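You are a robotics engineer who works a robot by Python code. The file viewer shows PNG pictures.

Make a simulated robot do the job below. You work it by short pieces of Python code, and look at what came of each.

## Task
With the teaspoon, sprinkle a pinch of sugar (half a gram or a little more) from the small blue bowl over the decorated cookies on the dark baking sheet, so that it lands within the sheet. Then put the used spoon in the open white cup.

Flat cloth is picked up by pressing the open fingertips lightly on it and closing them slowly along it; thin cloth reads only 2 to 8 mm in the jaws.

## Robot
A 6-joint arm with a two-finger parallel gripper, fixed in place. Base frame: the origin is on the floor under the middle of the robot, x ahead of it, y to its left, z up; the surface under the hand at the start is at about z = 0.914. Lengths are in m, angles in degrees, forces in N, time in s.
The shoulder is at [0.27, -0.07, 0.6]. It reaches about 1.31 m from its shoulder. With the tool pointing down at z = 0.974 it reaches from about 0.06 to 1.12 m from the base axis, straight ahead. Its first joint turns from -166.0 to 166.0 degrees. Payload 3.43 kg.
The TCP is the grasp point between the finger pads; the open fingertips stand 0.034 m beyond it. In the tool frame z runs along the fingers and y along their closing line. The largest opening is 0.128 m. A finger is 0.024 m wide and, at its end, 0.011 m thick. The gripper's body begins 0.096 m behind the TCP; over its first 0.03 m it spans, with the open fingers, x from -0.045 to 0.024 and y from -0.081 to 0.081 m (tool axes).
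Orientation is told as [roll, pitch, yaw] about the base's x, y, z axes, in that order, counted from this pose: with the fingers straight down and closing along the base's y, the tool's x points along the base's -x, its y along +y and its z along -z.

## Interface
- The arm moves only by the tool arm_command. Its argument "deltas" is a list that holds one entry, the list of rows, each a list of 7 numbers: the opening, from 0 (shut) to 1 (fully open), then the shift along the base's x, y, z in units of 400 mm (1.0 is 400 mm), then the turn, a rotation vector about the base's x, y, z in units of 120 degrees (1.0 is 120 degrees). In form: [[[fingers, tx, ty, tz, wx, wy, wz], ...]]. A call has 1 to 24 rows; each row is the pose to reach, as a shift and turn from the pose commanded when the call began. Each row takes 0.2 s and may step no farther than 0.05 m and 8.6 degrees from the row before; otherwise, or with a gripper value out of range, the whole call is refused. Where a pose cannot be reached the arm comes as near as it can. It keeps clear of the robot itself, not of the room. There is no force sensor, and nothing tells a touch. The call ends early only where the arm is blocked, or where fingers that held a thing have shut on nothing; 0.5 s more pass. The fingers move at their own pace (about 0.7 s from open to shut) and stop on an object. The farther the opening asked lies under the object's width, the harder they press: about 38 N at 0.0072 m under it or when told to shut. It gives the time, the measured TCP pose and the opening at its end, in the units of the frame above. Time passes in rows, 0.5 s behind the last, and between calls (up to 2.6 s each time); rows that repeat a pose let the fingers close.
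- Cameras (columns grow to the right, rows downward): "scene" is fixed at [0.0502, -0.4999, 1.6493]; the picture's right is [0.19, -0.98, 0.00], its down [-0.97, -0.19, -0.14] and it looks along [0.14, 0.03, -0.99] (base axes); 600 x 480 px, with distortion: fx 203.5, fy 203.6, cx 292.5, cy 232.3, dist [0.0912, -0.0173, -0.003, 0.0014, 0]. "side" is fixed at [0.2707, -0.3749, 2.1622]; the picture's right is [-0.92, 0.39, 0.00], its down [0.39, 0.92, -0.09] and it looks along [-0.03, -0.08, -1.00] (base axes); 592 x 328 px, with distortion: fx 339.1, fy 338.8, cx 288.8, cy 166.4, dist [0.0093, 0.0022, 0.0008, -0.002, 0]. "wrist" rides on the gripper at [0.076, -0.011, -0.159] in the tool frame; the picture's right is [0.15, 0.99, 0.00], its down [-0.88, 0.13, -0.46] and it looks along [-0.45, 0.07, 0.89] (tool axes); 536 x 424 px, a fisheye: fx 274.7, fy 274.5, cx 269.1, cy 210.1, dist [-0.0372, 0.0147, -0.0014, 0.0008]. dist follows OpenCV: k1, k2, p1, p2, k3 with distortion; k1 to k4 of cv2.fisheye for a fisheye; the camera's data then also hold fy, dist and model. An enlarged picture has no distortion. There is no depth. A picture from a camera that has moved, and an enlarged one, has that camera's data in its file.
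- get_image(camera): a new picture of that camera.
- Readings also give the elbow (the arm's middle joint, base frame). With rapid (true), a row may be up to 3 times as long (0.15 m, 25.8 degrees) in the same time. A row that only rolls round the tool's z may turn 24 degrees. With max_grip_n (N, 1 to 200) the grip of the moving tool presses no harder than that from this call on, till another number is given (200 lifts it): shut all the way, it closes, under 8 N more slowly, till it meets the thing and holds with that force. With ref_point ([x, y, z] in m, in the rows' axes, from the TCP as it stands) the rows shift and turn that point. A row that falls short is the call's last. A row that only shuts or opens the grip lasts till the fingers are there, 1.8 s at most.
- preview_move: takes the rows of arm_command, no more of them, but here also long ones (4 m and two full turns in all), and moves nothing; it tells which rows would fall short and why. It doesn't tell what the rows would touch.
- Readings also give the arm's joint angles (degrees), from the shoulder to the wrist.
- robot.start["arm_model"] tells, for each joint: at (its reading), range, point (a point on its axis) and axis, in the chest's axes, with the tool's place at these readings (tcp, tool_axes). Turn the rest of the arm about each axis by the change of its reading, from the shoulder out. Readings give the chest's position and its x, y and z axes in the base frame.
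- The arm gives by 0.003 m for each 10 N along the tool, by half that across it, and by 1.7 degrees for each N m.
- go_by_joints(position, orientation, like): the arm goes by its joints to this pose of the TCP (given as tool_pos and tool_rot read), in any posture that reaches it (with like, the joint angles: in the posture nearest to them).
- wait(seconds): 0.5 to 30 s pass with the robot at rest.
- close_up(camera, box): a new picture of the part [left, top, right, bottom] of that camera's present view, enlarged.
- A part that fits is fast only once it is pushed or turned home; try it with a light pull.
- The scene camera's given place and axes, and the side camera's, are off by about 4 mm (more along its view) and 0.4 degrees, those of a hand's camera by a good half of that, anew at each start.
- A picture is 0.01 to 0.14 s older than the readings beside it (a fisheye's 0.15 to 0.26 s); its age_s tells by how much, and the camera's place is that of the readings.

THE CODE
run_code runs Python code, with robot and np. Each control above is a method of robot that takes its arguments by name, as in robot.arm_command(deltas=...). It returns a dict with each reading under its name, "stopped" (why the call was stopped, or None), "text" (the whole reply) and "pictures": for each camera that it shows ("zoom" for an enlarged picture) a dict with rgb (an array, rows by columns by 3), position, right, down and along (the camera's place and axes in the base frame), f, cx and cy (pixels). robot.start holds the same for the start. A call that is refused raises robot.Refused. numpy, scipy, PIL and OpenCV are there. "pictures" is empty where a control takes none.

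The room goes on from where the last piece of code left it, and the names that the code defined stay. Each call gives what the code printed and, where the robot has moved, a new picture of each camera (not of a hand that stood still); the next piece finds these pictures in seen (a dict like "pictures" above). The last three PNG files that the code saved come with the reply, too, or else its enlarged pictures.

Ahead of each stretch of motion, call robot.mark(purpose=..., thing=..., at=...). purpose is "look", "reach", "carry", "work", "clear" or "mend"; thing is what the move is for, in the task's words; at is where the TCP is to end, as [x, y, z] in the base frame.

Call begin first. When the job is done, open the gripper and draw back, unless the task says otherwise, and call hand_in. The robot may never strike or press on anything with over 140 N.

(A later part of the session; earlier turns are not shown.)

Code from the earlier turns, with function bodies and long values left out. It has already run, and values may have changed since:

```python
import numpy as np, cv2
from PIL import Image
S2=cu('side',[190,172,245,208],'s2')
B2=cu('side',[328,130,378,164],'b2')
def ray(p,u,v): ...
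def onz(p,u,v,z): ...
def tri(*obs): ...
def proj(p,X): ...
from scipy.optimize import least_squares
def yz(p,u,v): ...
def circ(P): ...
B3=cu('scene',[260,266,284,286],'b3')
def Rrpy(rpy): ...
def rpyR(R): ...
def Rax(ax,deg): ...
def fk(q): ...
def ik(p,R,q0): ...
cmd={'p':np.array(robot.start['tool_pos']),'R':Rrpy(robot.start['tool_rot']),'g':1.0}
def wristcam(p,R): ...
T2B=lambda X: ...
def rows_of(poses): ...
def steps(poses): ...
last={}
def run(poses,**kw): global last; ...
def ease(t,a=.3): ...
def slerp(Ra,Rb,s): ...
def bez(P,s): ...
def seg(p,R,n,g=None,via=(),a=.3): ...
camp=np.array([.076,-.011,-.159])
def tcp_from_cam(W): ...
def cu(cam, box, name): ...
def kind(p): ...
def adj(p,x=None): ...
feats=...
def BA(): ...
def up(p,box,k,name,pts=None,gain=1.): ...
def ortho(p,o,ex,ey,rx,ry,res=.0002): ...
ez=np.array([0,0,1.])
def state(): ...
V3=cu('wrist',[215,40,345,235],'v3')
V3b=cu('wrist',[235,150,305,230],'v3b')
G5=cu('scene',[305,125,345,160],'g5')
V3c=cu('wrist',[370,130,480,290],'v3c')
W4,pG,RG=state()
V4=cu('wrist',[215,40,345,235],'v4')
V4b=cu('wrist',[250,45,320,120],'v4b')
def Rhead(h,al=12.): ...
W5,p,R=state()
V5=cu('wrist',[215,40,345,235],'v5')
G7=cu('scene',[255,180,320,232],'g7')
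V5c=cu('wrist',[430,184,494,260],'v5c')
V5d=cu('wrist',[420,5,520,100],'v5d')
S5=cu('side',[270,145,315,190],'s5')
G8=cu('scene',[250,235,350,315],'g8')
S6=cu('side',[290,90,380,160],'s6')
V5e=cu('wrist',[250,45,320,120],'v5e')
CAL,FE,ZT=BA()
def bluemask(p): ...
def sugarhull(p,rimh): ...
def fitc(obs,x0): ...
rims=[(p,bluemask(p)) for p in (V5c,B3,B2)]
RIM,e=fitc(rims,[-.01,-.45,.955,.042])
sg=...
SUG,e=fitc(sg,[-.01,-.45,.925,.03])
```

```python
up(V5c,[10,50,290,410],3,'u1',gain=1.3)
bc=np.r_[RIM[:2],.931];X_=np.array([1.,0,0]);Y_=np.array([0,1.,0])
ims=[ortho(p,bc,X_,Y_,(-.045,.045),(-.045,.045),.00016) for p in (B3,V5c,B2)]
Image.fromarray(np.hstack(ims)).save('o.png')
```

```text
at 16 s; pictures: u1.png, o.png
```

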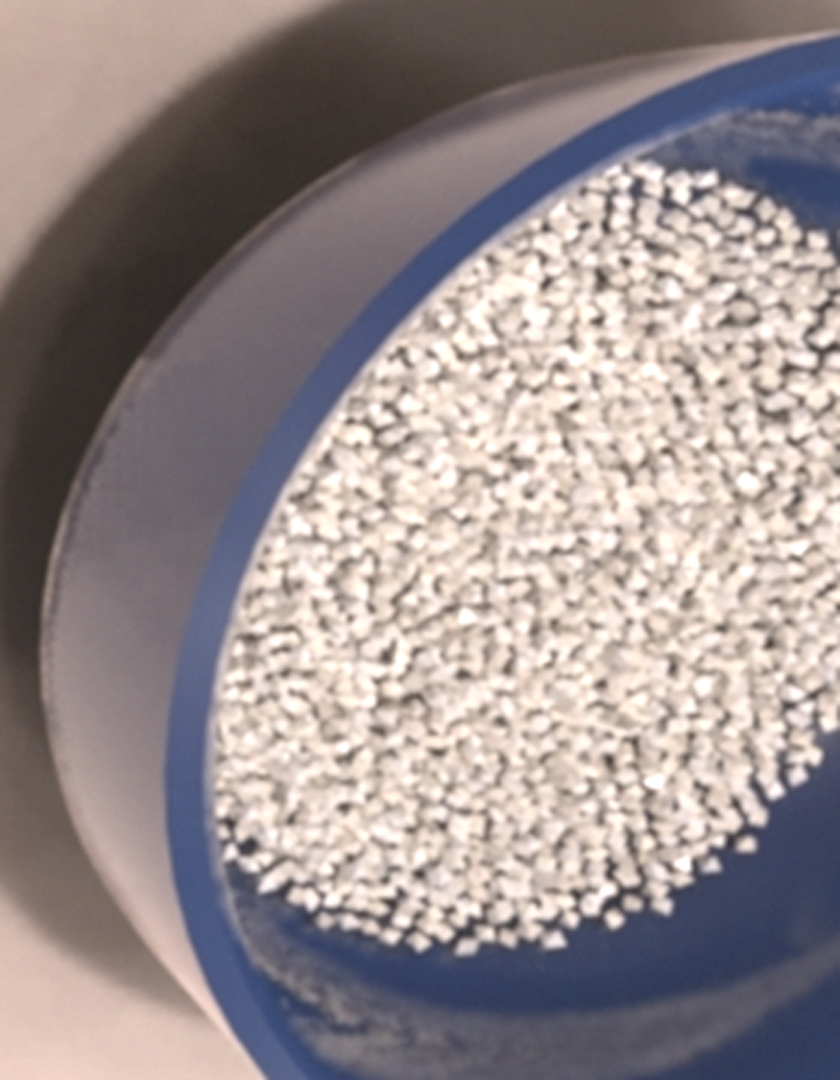

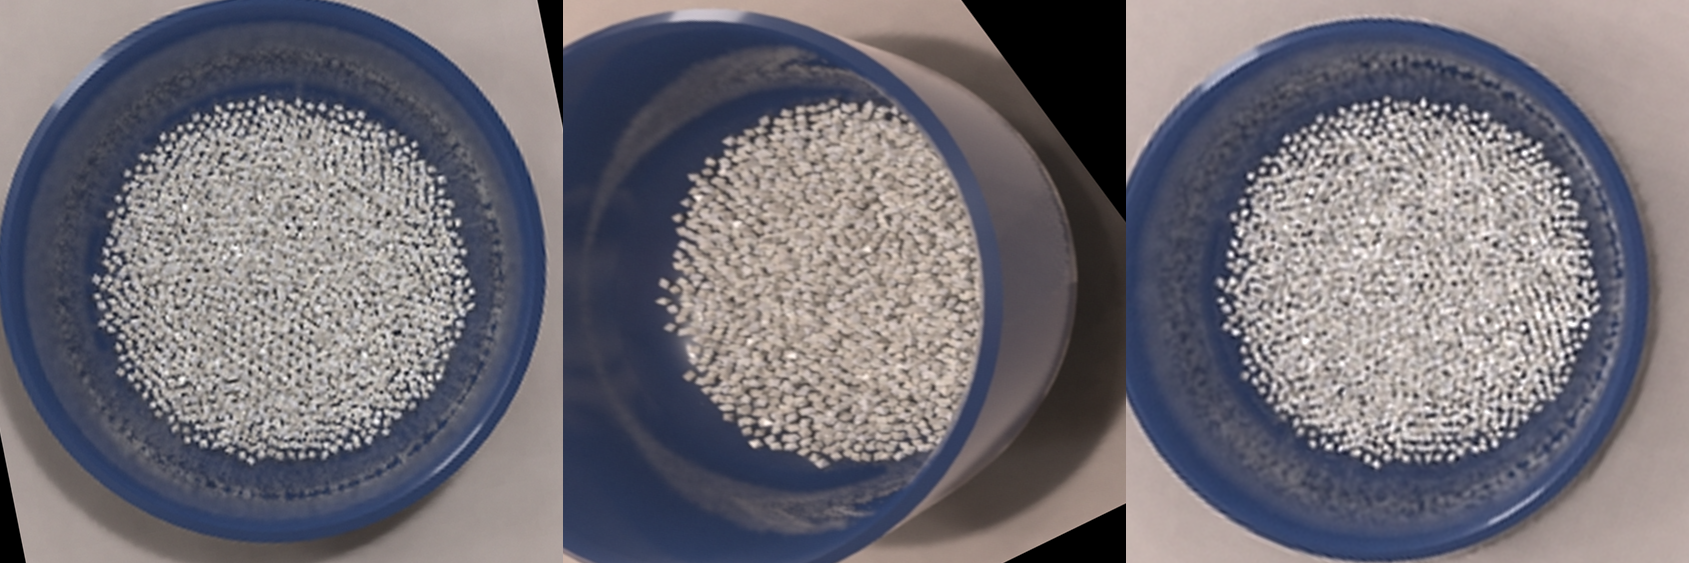

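```python
sil=np.array([(42,660),(47,570),(75,470),(140,362),(240,240),(360,152),(500,90),(650,55),(50,760),(85,860),(150,955),(200,1020)])/3+[10,50]
for z in np.arange(.914,.951,.003):
    rr=[np.linalg.norm(onz(adj(V5c),*q,z)[:2]-[-.0084,-.4487]) for q in sil];print(round(z,3),round(min(rr),4),np.argmin(rr))
print('inner rim r',[round(np.linalg.norm(onz(adj(V5c),*(np.array(q)/3+[10,50]),RIM[2])[:2]-[-.0084,-.4487]),4) for q in [(207,750),(300,460),(500,225)]])
# spoon model (x along, origin at handle end on the table)
ss=np.array([0,10,20,30,40,50,60,70,80,90,95])/1e3;zs=np.array([1.8,1.25,1.8,3.2,4.9,6.8,9,11,12.5,12.8,12])/1e3
def spoonmask(p,box,thr):
    g=cv2.cvtColor(p['rgb'],cv2.COLOR_RGB2GRAY);m=np.zeros_like(g);m[box[1]:box[3],box[0]:box[2]]=g[box[1]:box[3],box[0]:box[2]]<thr
    c=max(cv2.findContours(m,cv2.RETR_EXTERNAL,cv2.CHAIN_APPROX_NONE)[0],key=cv2.contourArea);return cv2.convexHull(c)[:,0].astype(float)
H=spoonmask(S2,[110,160,229,260],120)
o=np.r_[FE['end'][:2],ZT];ex=FE['tip']-FE['end'];ex[2]=0;ex/=np.linalg.norm(ex);ey=np.cross(ez,ex)
Q=np.array([onz(adj(S2),*q,ZT+.009)-o for q in H]);print((np.c_[Q@ex,Q@ey]*1e3).round(1).tolist())
up(G7,[120,200,400,330],3,'u1');up(S5,[230,110,340,215],6,'u2');
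t5,R5t=tcp_from_cam(W5)
print('tip tool',R5t.T@(FE['tip5']-t5),'neck',R5t.T@(FE['neck5']-t5))
print('tip at grasp',RG.T@(onz(adj(V4b),268,92,.9228)-pG),'end',RG.T@(FE['end2']-pG))
```

```text
0.914 0.0226 3
0.917 0.0251 3
0.92 0.0276 3
0.923 0.03 3
0.926 0.0325 3
0.929 0.035 3
0.932 0.037 6
0.935 0.0381 7
0.938 0.0391 7
0.941 0.0402 7
0.944 0.0414 11
0.947 0.0424 11
0.95 0.0435 11
inner rim r [np.float64(0.0398), np.float64(0.0398), np.float64(0.0403)]
[[106.2, -11.9], [102.6, -10.2], [101.5, -9.4], [99.0, -6.9], [95.4, -2.3], [98.5, 7.2], [99.9, 9.2], [100.6, 9.8], [103.8, 12.1], [104.8, 12.6], [107.7, 13.7], [110.4, 14.4], [113.9, 14.9], [116.4, 14.9], [125.2, 13.6], [128.6, 12.4], [136.1, 8.6], [138.4, 6.5], [140.2, 4.3], [140.5, 3.8], [140.5, -1.3], [139.9, -3.2], [138.3, -5.6], [136.6, -7.1], [135.0, -8.2], [129.5, -11.0], [127.2, -11.9], [125.3, -12.5], [122.2, -13.1], [117.8, -13.7], [115.3, -13.7], [112.0, -13.4], [107.4, -12.3]]
tip tool [ 0.0993 -0.0016  0.0426] neck [0.0562 0.0001 0.0332]
tip at grasp [ 0.0999 -0.0017  0.0487] end [-0.0379  0.0001  0.0286]
at 16 s; pictures: u1.png, u2.png
```

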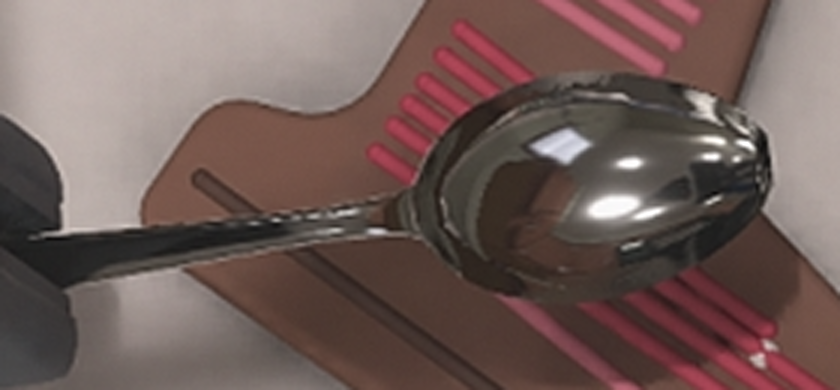

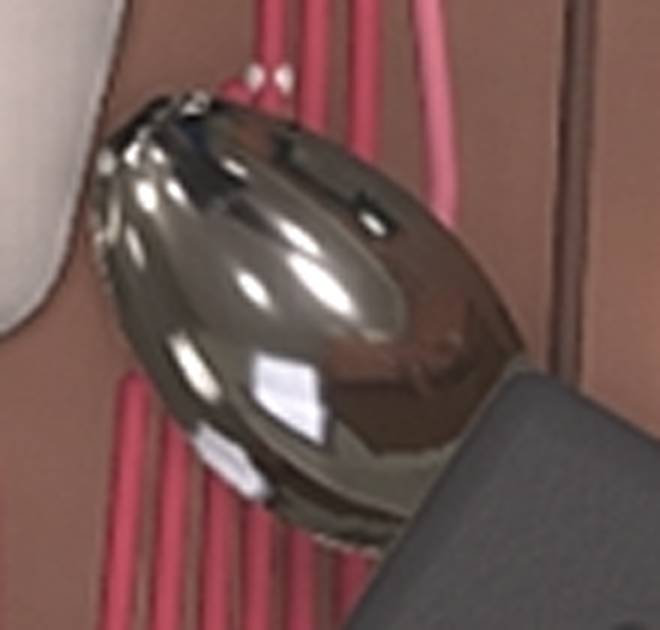

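```python
tipT=RG.T@(onz(adj(V4b),268,92,.9230)-pG);endT=np.array([-.0379,.0003,.0286])
def mk(t,R):
    a=t+R@endT;b=t+R@tipT;e=b-a;e[2]=0;e/=np.linalg.norm(e);return a,e,np.cross(ez,e)
a,e1,e2=mk(pG,RG);a5,e15,e25=mk(t5,R5t)
o2=np.r_[FE['end2'][:2],ZT];ex2=FE['tip2']-FE['end2'];ex2[2]=0;ex2/=np.linalg.norm(ex2);ey2=np.cross(ez,ex2)
ims=[ortho(V3,o2+ez*.009,ex2,ey2,(-.01,.15),(-.02,.02),.000125),ortho(V4,a+ez*.0075,e1,e2,(-.01,.15),(-.02,.02),.000125),ortho(V5,a5+ez*.0075,e15,e25,(-.01,.15),(-.02,.02),.000125),ortho(G7,a5+ez*.0075,e15,e25,(-.01,.15),(-.02,.02),.000125)]
for i,im in enumerate(ims):
    im[160,::6]=(0,255,0)
    for s in range(0,15): im[157:164,80+80*s]=(255,255,0)
Image.fromarray(np.vstack(ims)).save('o.png')
for c,aa,ee in ((V3,o2,ey2),(V4,a,e2),(G7,a5,e25)):
    d=adj(c)['position']-aa;print(np.degrees(np.arctan2(d@ee,d[2])))
```

```text
3.010943653182373
2.8770015658412462
-14.486224801001654
at 16 s; pictures: o.png
```

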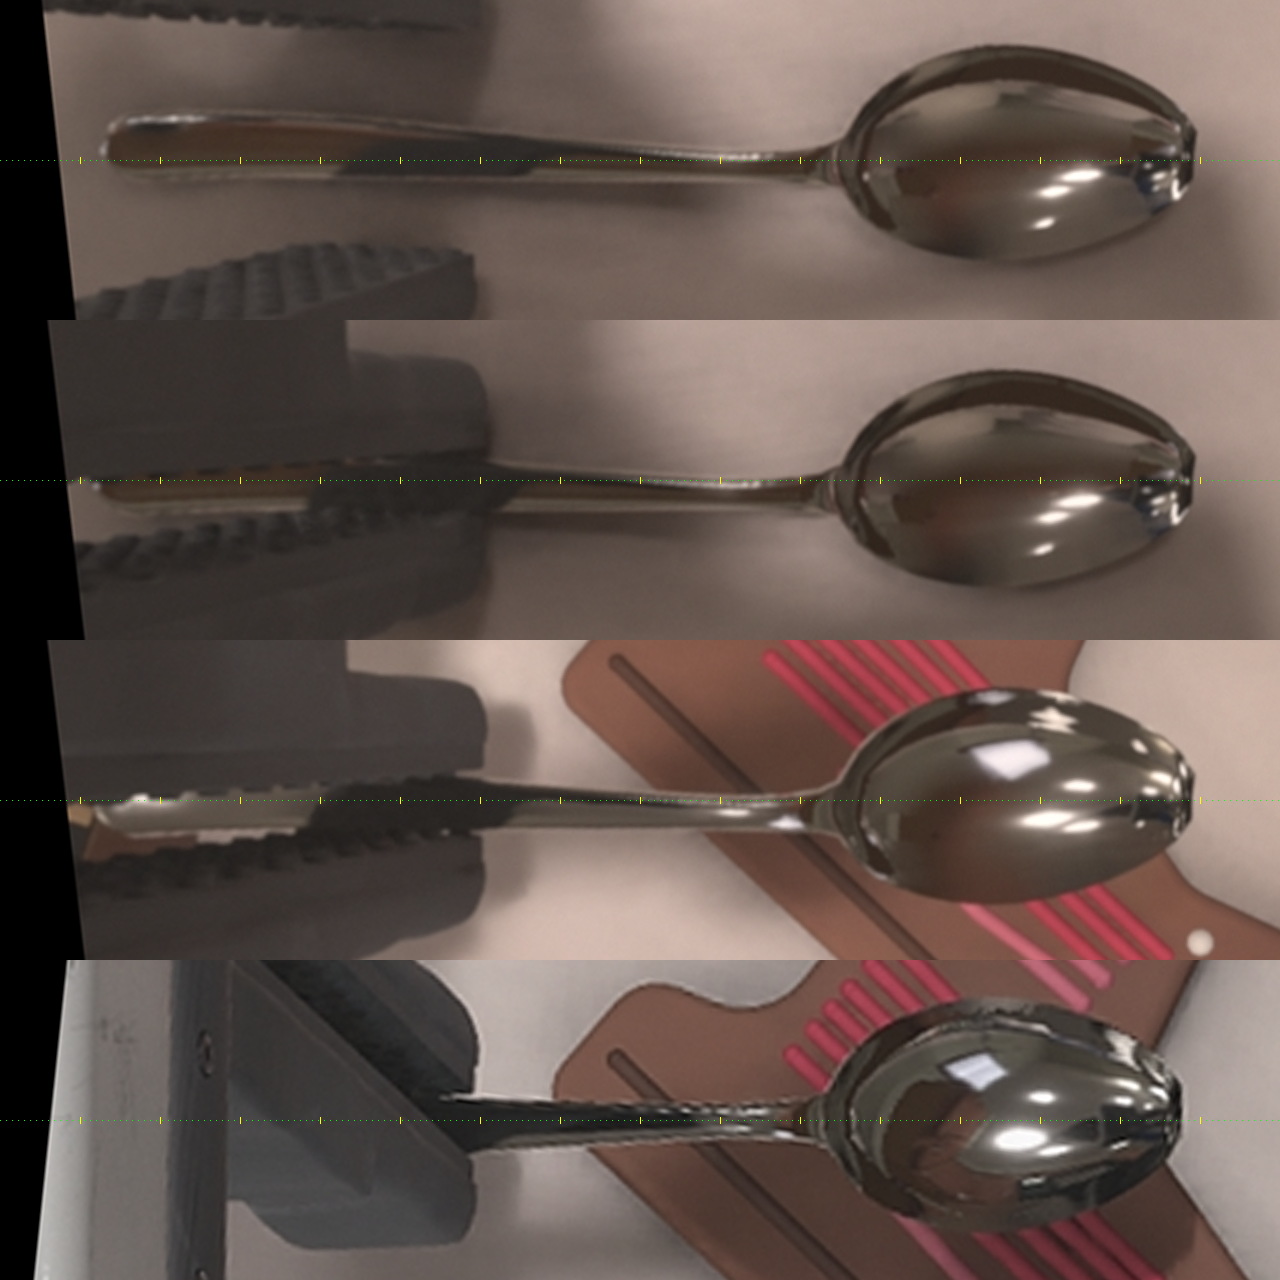

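```python
Rs_g=np.stack([e1,e2,ez],1)@Rax('x',16)
Rts=RG.T@Rs_g      # spoon axes in the tool frame
print(tipT,Rts)
def sp(tip,h,th,ph=0.):
    Rs=Rax('z',h)@Rax('y',th)@Rax('x',ph);R=Rs@Rts.T
    return np.array(tip)-R@tipT,R
BC=np.array([-.0086,-.4483]);HB=-72.
ub=Rax('z',HB)@X_
def inb(r_,z,th,lat=0.): return sp(np.r_[BC,z]+ub*r_+np.cross(ez,ub)*lat,HB,th)
q=last['joint angles']
for k in [(-.026,.957,44),(-.006,.9235,42),(.012,.9245,33),(.026,.937,19),(.024,.975,0)]:
    p,R=inb(*k);q,e=ik(p,R,q);print(k,p,q.round(),'wrist',fk(q)[2][5],round(e,5))
for k in [((.03,-.77,.965),-72,5,-3),((.07,-.74,.958),-66,25,-20),((.16,-.70,.958),-50,52,-55),((.3,-.72,1.04),-20,75,-90)]:
    p,R=sp(*k);q,e=ik(p,R,q);print(k,p,q.round(),'wrist',fk(q)[2][5],'cam',p+R@camp,round(e,5))
```

```text
[ 0.0998 -0.0017  0.0485] [[ 0.9791  0.043   0.1989]
 [-0.0147 -0.9599  0.2798]
 [ 0.203  -0.2769 -0.9392]]
(-0.026, 0.957, 44) [-0.0278 -0.3649  1.0506] [116.  -9.   0.  94. -35. 104. 123.] wrist [ 0.0776 -0.4643  1.2556] 0.0
(-0.006, 0.9235, 42) [-0.0226 -0.3809  1.015 ] [115.  -9.   0.  98. -32. 100. 127.] wrist [ 0.0805 -0.4734  1.2243] 0.0
(0.012, 0.9245, 33) [-0.0212 -0.3851  1.0051] [118. -11.   0.  99. -26.  94. 127.] wrist [ 0.0713 -0.4451  1.2305] 0.0
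(0.026, 0.937, 19) [-0.0222 -0.382   0.9968] [124. -14.   0. 101. -15.  84. 124.] wrist [ 0.0527 -0.3877  1.2363] 0.0
(0.024, 0.975, 0) [-0.0273 -0.3665  1.0012] [137. -19.   0. 105.   4.  75. 113.] wrist [ 0.023  -0.2965  1.2369] 0.0
((0.03, -0.77, 0.965), -72, 5, -3) [ 0.006  -0.6674  1.    ] [110.   5.   0.  82. -11.  76. 141.] wrist [ 0.0743 -0.6131  1.2354] cam [ 0.0862 -0.7002  1.1539] 0.0
((0.07, -0.74, 0.958), -66, 25, -20) [ 0.0487 -0.6529  1.0234] [ 97.   3.   0.  86. -36.  81. 140.] wrist [ 0.1972 -0.6277  1.2242] cam [ 0.1871 -0.6943  1.1251] 0.0
((0.16, -0.7, 0.958), -50, 52, -55) [ 0.1416 -0.638   1.0483] [ 81.  -9.   0. 108. -72.  65. 130.] wrist [ 0.3396 -0.5115  1.1366] cam [ 0.3079 -0.579   1.0427] 0.0
((0.3, -0.72, 1.04), -20, 75, -90) [ 0.276  -0.6834  1.142 ] [ 88. -17.   0. 111. -40.   5.  56.] wrist [ 0.2811 -0.4344  1.1732] cam [ 0.2889 -0.5164  1.0862] 0.0
at 16 s; pictures: none, as the robot has not moved
```

```python
def tipseg(tip,R,n,via=(),a=.3,g=0.):
    t0=cmd['p']+cmd['R']@tipT;out=[]
    for i in range(1,n+1):
        s=ease(i/n,a);Ri=slerp(cmd['R'],R,s);out.append((g,bez([t0,*via,tip],s)-Ri@tipT,Ri))
    return out
OFF=np.array([.0009,.002,.0026])   # true minus commanded
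p6,R6=inb(-.018,.955,49);tip6=p6+R6@tipT-OFF
P=tipseg(tip6,R6,13,via=[(.12,-.45,.99),tip6+[0,0,.04]])
print(robot.preview_move(deltas=rows_of(P))['text'])
robot.mark(purpose='carry',thing='teaspoon',at=p6.tolist())
r=run(P)
W6,p,R=state();print('tip',p+R@tipT,'want',tip6+OFF)
V6=cu('wrist',[215,5,345,135],'v6')
G9=cu('scene',[246,254,296,298],'g9')
S7=cu('side',[328,130,378,175],'s7')
```

```text
every row is in reach
max step (np.float64(0.038095117488544536), np.float64(5.67371091362931)) 13
clock: 18.7
tool_pos: [-0.022, -0.3804, 1.0541]
tool_rot: [14.3, -37.6, 111.0]
finger_gap: 0.0069
joint angles: [113.3, -6.6, 0.0, 93.1, -38.1, 107.2, 123.7]
elbow: [0.2803, -0.0532, 1.1766]
joints allow a turn about the tool's z of: [40.0, -290.0]
chest position: [0.2703, -0.001, 0.5979]
chest axes: [[1.0, 0.0, -0.0009], [0.0, 1.0, 0.0014], [0.0009, -0.0014, 1.0]]
cmd [-0.0236 -0.3825  1.0508] [ 14.1991 -37.4749 111.1055]
true [-0.0227 -0.3807  1.0526] [ 14.2595 -37.6052 110.8448] err [0.001  0.0018 0.0018] [ 0.1045  0.0913 -0.2239]
tip [-0.0144 -0.4313  0.9541] want [-0.0142 -0.4312  0.955 ]
at 19 s; pictures: scene, wrist, side, v6.png, g9.png, s7.png
```

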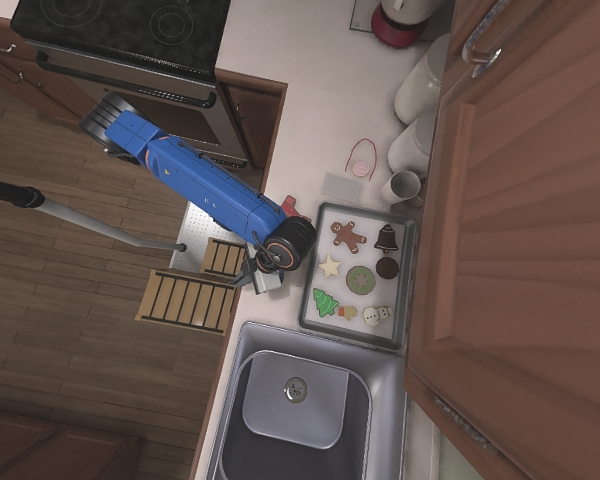

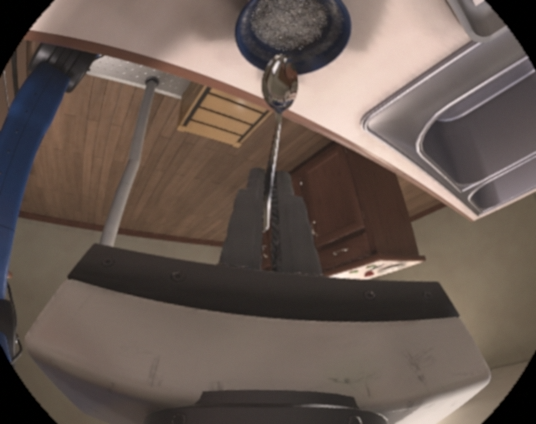

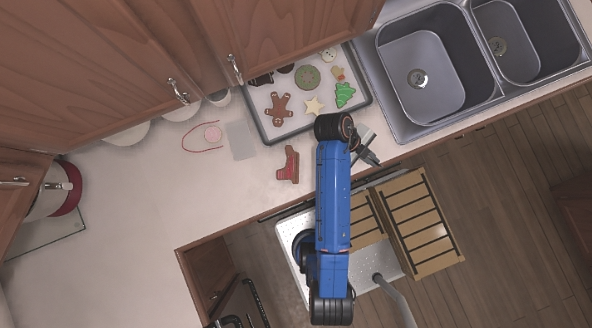

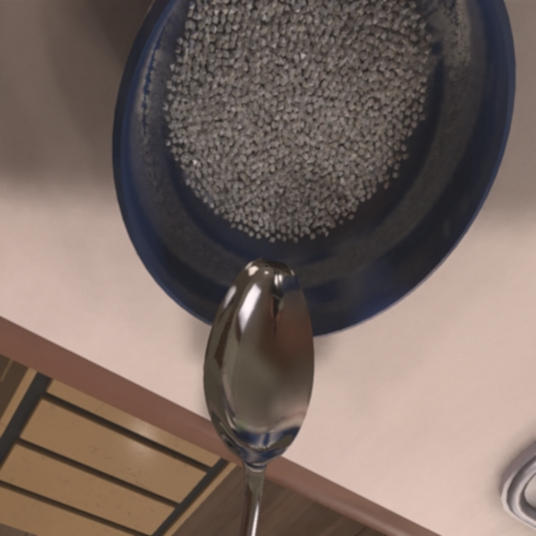

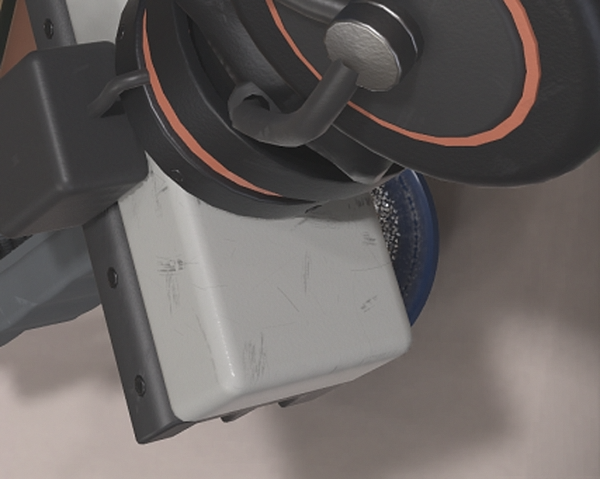

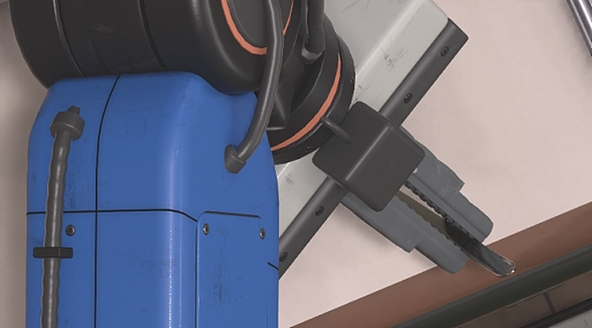

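```python
an=np.radians(np.arange(0,360,4))
def ring(c,z,r_): return np.c_[c[0]+r_*np.cos(an),c[1]+r_*np.sin(an),z+0*an]
V6b=cu('wrist',[232,0,356,90],'v6b')
up(V6b,[0,0,536,536],2,'u1',proj(adj(V6b),np.vstack([ring(BC,.9511,.0427),ring(BC,.932,.030),[p+R@tipT]])),gain=1.6)
H6=np.array([(150,3),(125,85),(112,160),(122,225),(155,285),(205,322),(330,334),(400,298),(455,245),(497,170),(515,85),(505,5)],float)
print(fitc([(V6,H6)],RIM), circ([onz(adj(V6),*q,.9511) for q in H6]))
print(fitc([(V6,H6),rims[0]],RIM))
print('handle end',proj(adj(S7),p+R@endT), (512,272))
```

```text
(array([ 0.079 , -0.5077,  1.1277,  0.    ]), np.float64(3.1056747541516505e-09)) (array([-0.0086, -0.4495]), np.float64(0.042010710595229), np.float64(0.0004581869749393069))
(array([-0.0095, -0.4488,  0.95  ,  0.0428]), np.float64(0.0003093017834953431))
handle end [[513.3006 276.042 ]] (512, 272)
at 19 s; pictures: v6b.png, u1.png
```

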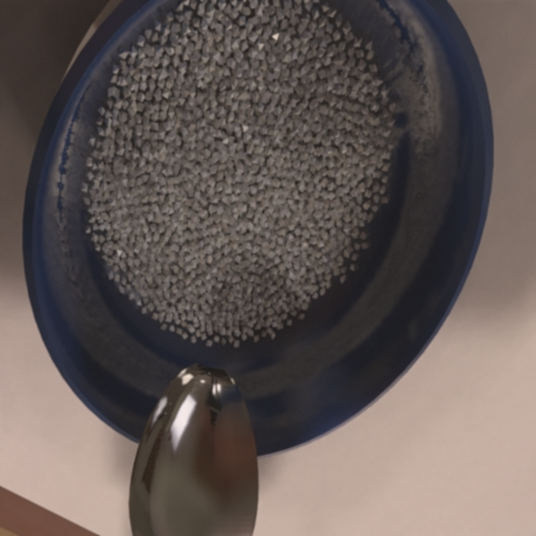

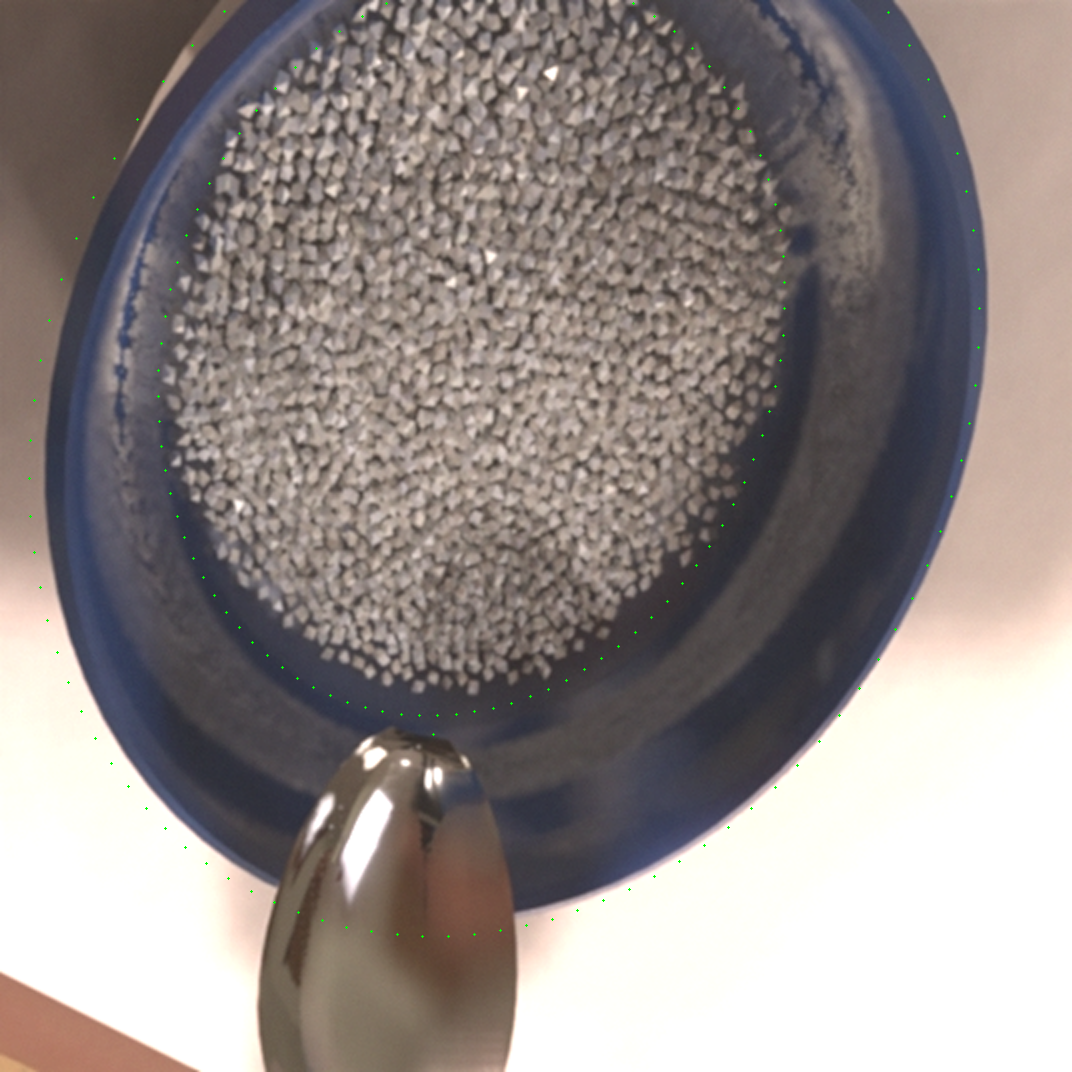

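```python
Hs=np.array([(244,110),(226,155),(198,222),(177,322),(169,378),(175,460),(195,497),(222,552),(288,622),(326,655),(386,680),(419,686),(473,688),(545,671),(603,632),(686,561),(728,493),(770,400),(785,215),(738,90),(660,25)],float)/2
for z in (.947,.949,.951): print('rim',z,circ([onz(adj(V6),*q,z) for q in H6]))
for z in (.927,.929,.931): print('sug',z,circ([onz(adj(V6b),*q,z) for q in Hs]))
im=ortho(V6b,np.array([-.009,-.4485,.929]),X_,Y_,(-.035,.035),(-.035,.035),.0001)
im2=ortho(B3,np.array([-.0085,-.4477,.930]),X_,Y_,(-.035,.035),(-.035,.035),.0001)
Image.fromarray(np.hstack([np.clip(im*1.5,0,255).astype(np.uint8),im2])).save('o.png')
for I in (im,im2):
    g=cv2.cvtColor(I,cv2.COLOR_RGB2GRAY).astype(float)[150:550,150:550];g-=cv2.GaussianBlur(g,(0,0),20);w=np.outer(np.hanning(400),np.hanning(400))
    F=np.abs(np.fft.fftshift(np.fft.fft2(g*w)))**2;yy,xx=np.mgrid[-200:200,-200:200];rr=np.hypot(xx,yy).round().astype(int)
    pr=np.array([F[rr==k].mean() for k in range(10,45)]);print([(round(40/k,2),int(v/1e4)) for k,v in zip(range(10,45),pr)])
```

```text
rim 0.947 (array([-0.0107, -0.4481]), np.float64(0.04298582088039949), np.float64(0.00046882194934139756))
rim 0.949 (array([-0.0097, -0.4488]), np.float64(0.042510157326656584), np.float64(0.0004636341569501295))
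rim 0.951 (array([-0.0087, -0.4494]), np.float64(0.042034493772917986), np.float64(0.000458446364558875))
sug 0.927 (array([-0.0102, -0.4488]), np.float64(0.02975582942207008), np.float64(0.0005285005458258646))
sug 0.929 (array([-0.0093, -0.4494]), np.float64(0.029459368690274875), np.float64(0.0005232350344415784))
sug 0.931 (array([-0.0085, -0.45  ]), np.float64(0.029162907958478167), np.float64(0.0005179695230573029))
[(4.0, 23020), (3.64, 15325), (3.33, 25761), (3.08, 27336), (2.86, 23956), (2.67, 22652), (2.5, 29924), (2.35, 20356), (2.22, 16853), (2.11, 25137), (2.0, 30390), (1.9, 29845), (1.82, 33122), (1.74, 39269), (1.67, 44978), (1.6, 54933), (1.54, 53059), (1.48, 28323), (1.43, 17931), (1.38, 14973), (1.33, 9256), (1.29, 7874), (1.25, 7002), (1.21, 6094), (1.18, 4925), (1.14, 4404), (1.11, 5444), (1.08, 4618), (1.05, 3505), (1.03, 3525), (1.0, 3294), (0.98, 3246), (0.95, 3618), (0.93, 2965), (0.91, 2462)]
[(4.0, 52215), (3.64, 41469), (3.33, 53206), (3.08, 48722), (2.86, 49552), (2.67, 57912), (2.5, 55314), (2.35, 42637), (2.22, 50002), (2.11, 55936), (2.0, 57941), (1.9, 73334), (1.82, 78448), (1.74, 88958), (1.67, 165386), (1.6, 182878), (1.54, 176364), (1.48, 140672), (1.43, 105560), (1.38, 70351), (1.33, 56330), (1.29, 50551), (1.25, 37365), (1.21, 29989), (1.18, 26324), (1.14, 19475), (1.11, 16429), (1.08, 19996), (1.05, 18388), (1.03, 12892), (1.0, 12062), (0.98, 11807), (0.95, 10536), (0.93, 9401), (0.91, 8711)]
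at 19 s; pictures: o.png
```

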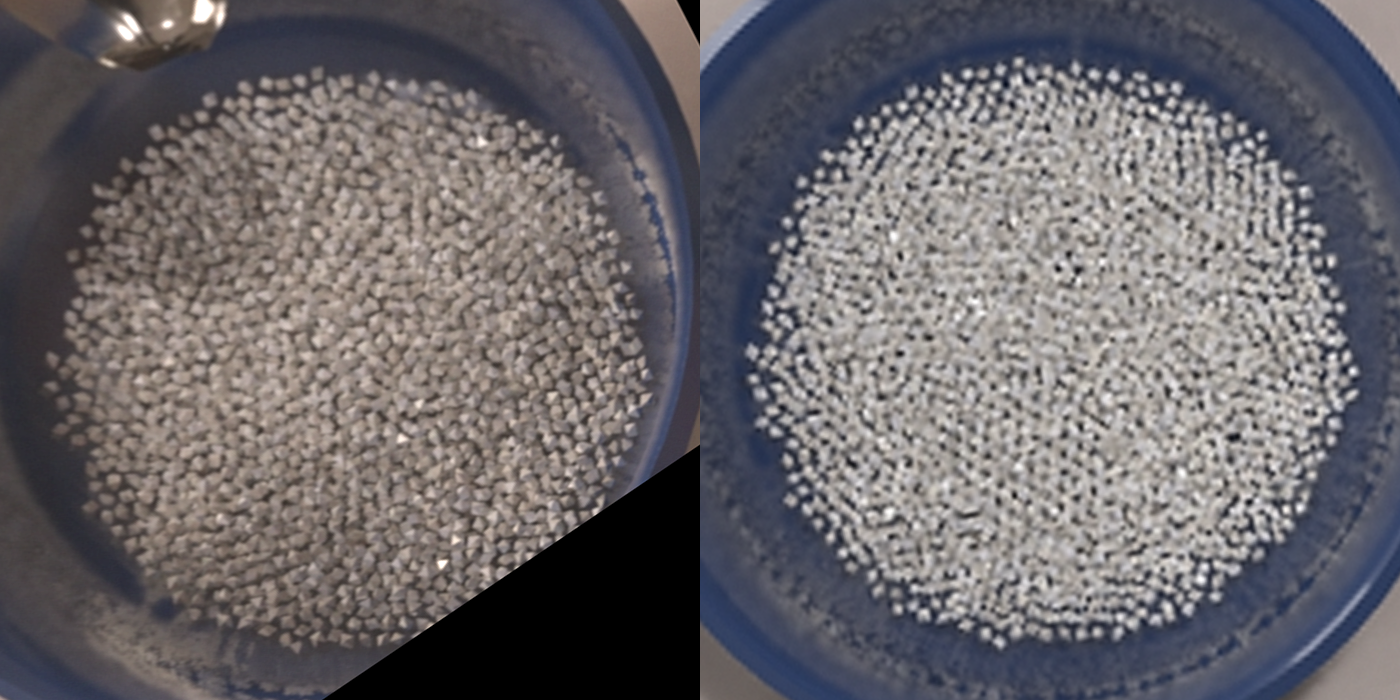

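```python
from scipy.interpolate import PchipInterpolator as PC
BC=np.array([-.0095,-.4488]);OFF=np.array([.0008,.0019,.0020])
K=np.array([[0,-.0182,.9544,49],[3,-.009,.931,49],[5,-.002,.9225,46],[8,.009,.922,38],[11,.018,.9255,28],[14,.024,.932,20],[17,.026,.945,11],[21,.022,.968,0]])
f=PC(K[:,0],K[:,1:])
P=[]
for i in range(1,22):
    p,R=inb(*f(i));P.append((0.,p-OFF,R))
print(robot.preview_move(deltas=rows_of(P))['text'])
robot.mark(purpose='work',thing='sugar in the small blue bowl',at=P[-1][1].tolist())
r=run(P)
W7,p,R=state();print('tip',p+R@tipT)
V7=cu('wrist',[215,5,345,135],'v7')
V7b=cu('wrist',[255,48,311,115],'v7b')
G10=cu('scene',[246,254,296,298],'g10')
```

```text
every row is in reach
max step (np.float64(0.009744765506406084), np.float64(3.4979423868312676)) 21
clock: 23.8
tool_pos: [-0.029, -0.3646, 0.9929]
tool_rot: [16.8, 11.5, 110.5]
finger_gap: 0.0069
joint angles: [138.0, -19.5, 0.0, 105.9, 4.3, 73.9, 112.8]
elbow: [0.3799, 0.0283, 1.1561]
joints allow a turn about the tool's z of: [60.0, -280.0]
chest position: [0.2703, -0.0006, 0.5979]
chest axes: [[1.0, 0.0, -0.001], [0.0, 1.0, 0.0009], [0.001, -0.0009, 1.0]]
cmd [-0.0296 -0.367   0.9922] [ 16.5902  11.4736 110.5144]
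true [-0.0285 -0.3655  0.9937] [ 16.6435  11.3339 110.3608] err [0.0011 0.0014 0.0015] [ 0.1127  0.0978 -0.1642]
tip [-0.0027 -0.4702  0.9673]
at 24 s; pictures: scene, wrist, side, v7.png, v7b.png, g10.png
```

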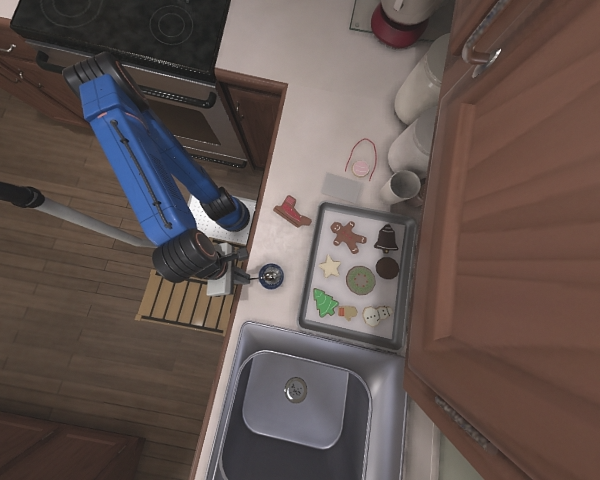

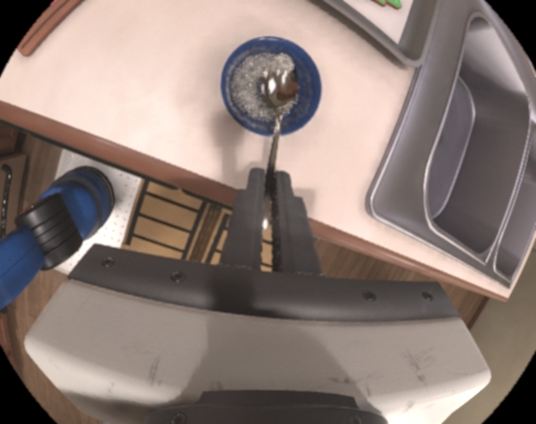

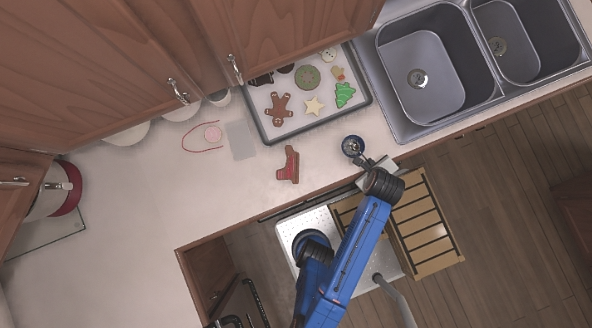

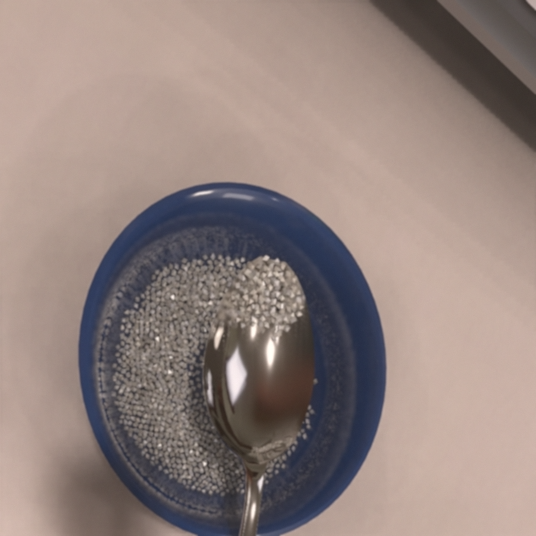

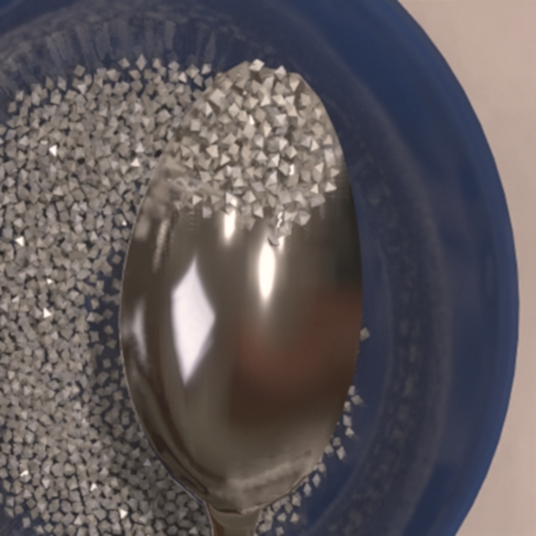

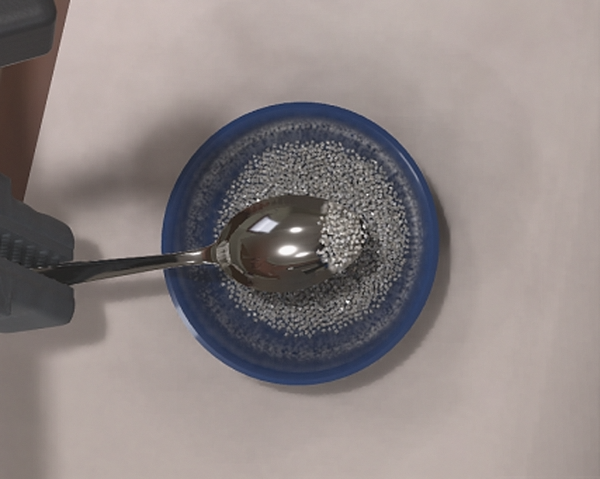

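```python
V7c=cu('wrist',[266,52,302,80],'v7c')
G11=cu('scene',[268,268,284,280],'g11')
S8=cu('side',[344,138,362,152],'s8')
t7,R7=tcp_from_cam(W7);tp=t7+R7@tipT;Rs=R7@Rts
ims=[np.clip(ortho(c,tp-Rs[:,2]*.001,-Rs[:,1],Rs[:,0],(-.016,.016),(-.024,.006),.00006)*1.3,0,255).astype(np.uint8) for c in (V7c,G11,S8)]
Image.fromarray(np.hstack(ims)).save('o.png')
up(V7b,[140,45,360,265],5,'u1',gain=1.3);
```

```text
at 24 s; pictures: s8.png, o.png, u1.png
```

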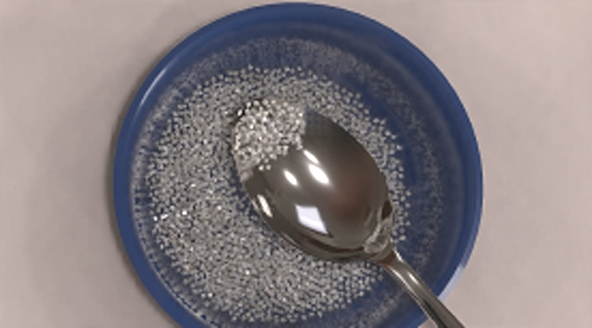

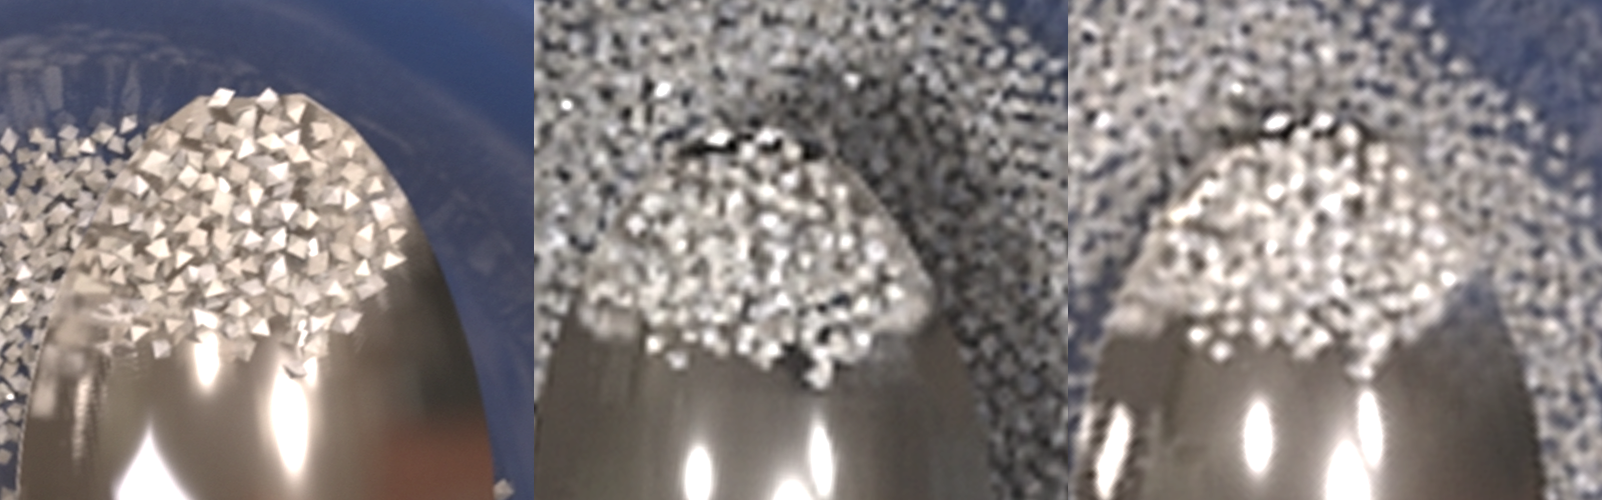

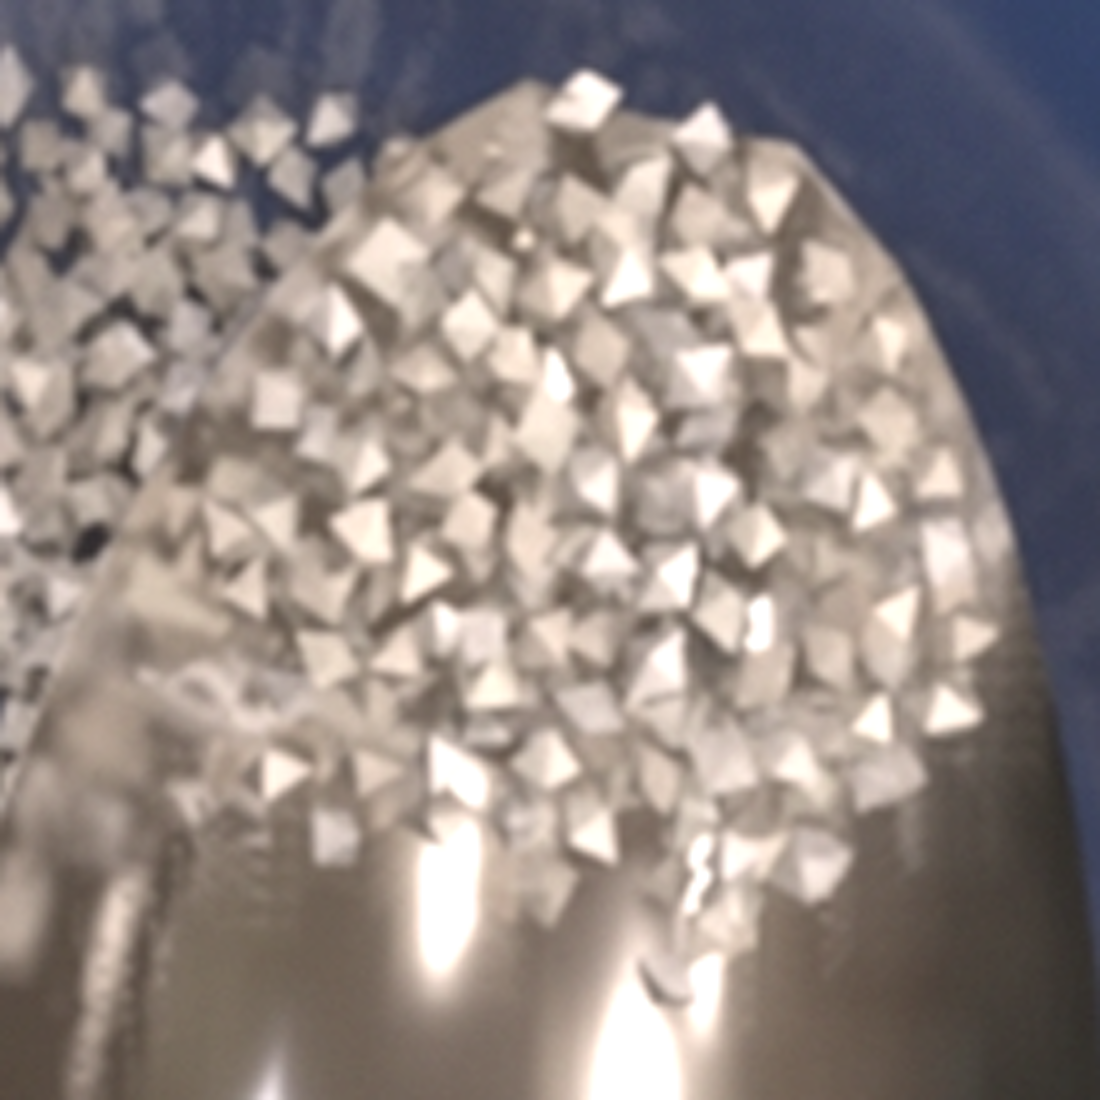

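```python
K=np.array([[0,.022,.968,0],[4,.003,.949,29],[7,-.004,.932,43],[9,.001,.9215,41],[11.5,.010,.9205,34],[14,.019,.924,26],[17,.026,.9315,18],[20,.028,.945,8],[24,.022,.972,-8]])
f=PC(K[:,0],K[:,1:])
P=[]
bx=[0,.004,.012,.026,.036,.041,.045,.06,.07,.08];bz=[-.002,-.0045,-.008,-.0098,-.008,-.005,0,.0015,0,-.002]
cl=[]
for i in range(1,25):
    r_,z,th=f(i);p,R=inb(r_,z,th);P.append((0.,p-OFF,R))
    c,s=np.cos(np.radians(th)),np.sin(np.radians(th));al=(r_+.04)*c+(.950-z)*s;pe=(.950-z)*c-(r_+.04)*s
    cl.append(np.interp(al,bx,bz)-pe)
print('rim clearance',np.array(cl).round(4));assert min(cl)>.002
robot.mark(purpose='work',thing='sugar in the small blue bowl',at=P[-1][1].tolist())
r=run(P)
W8,p,R=state();print('tip',p+R@tipT)
V8b=cu('wrist',[255,48,311,115],'v8b')
G12=cu('scene',[246,254,296,298],'g12')
up(V8b,[115,45,375,345],4,'u1',gain=1.3);
```

```text
rim clearance [0.0225 0.0229 0.0173 0.0132 0.0098 0.0069 0.005  0.0066 0.0059 0.0058 0.0052 0.0046 0.0039 0.0033 0.003  0.003  0.003  0.0032 0.0038 0.0048 0.0062
 0.0081 0.0108 0.014 ]
max step (np.float64(0.011076593986927027), np.float64(8.385925287221024)) 24
clock: 29.1
tool_pos: [-0.0304, -0.3627, 0.983]
tool_rot: [17.3, 19.5, 110.8]
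finger_gap: 0.0
joint angles: [143.9, -21.0, 0.0, 109.3, 14.3, 69.9, 105.9]
elbow: [0.4024, 0.0248, 1.1495]
joints allow a turn about the tool's z of: [60.0, -270.0]
chest position: [0.2703, -0.0005, 0.5979]
chest axes: [[1.0, 0.0, -0.0011], [0.0, 1.0, 0.0008], [0.0011, -0.0008, 1.0]]
cmd [-0.0304 -0.3645  0.9809] [ 16.9612  19.4657 110.6136]
true [-0.0306 -0.3636  0.984 ] [ 17.2708  19.4464 110.8252] err [-0.0002  0.0009  0.0031] [-0.0852  0.2798  0.1085]
tip [-0.0036 -0.4707  0.9731]
at 30 s; pictures: scene, wrist, side, v8b.png, g12.png, u1.png
```

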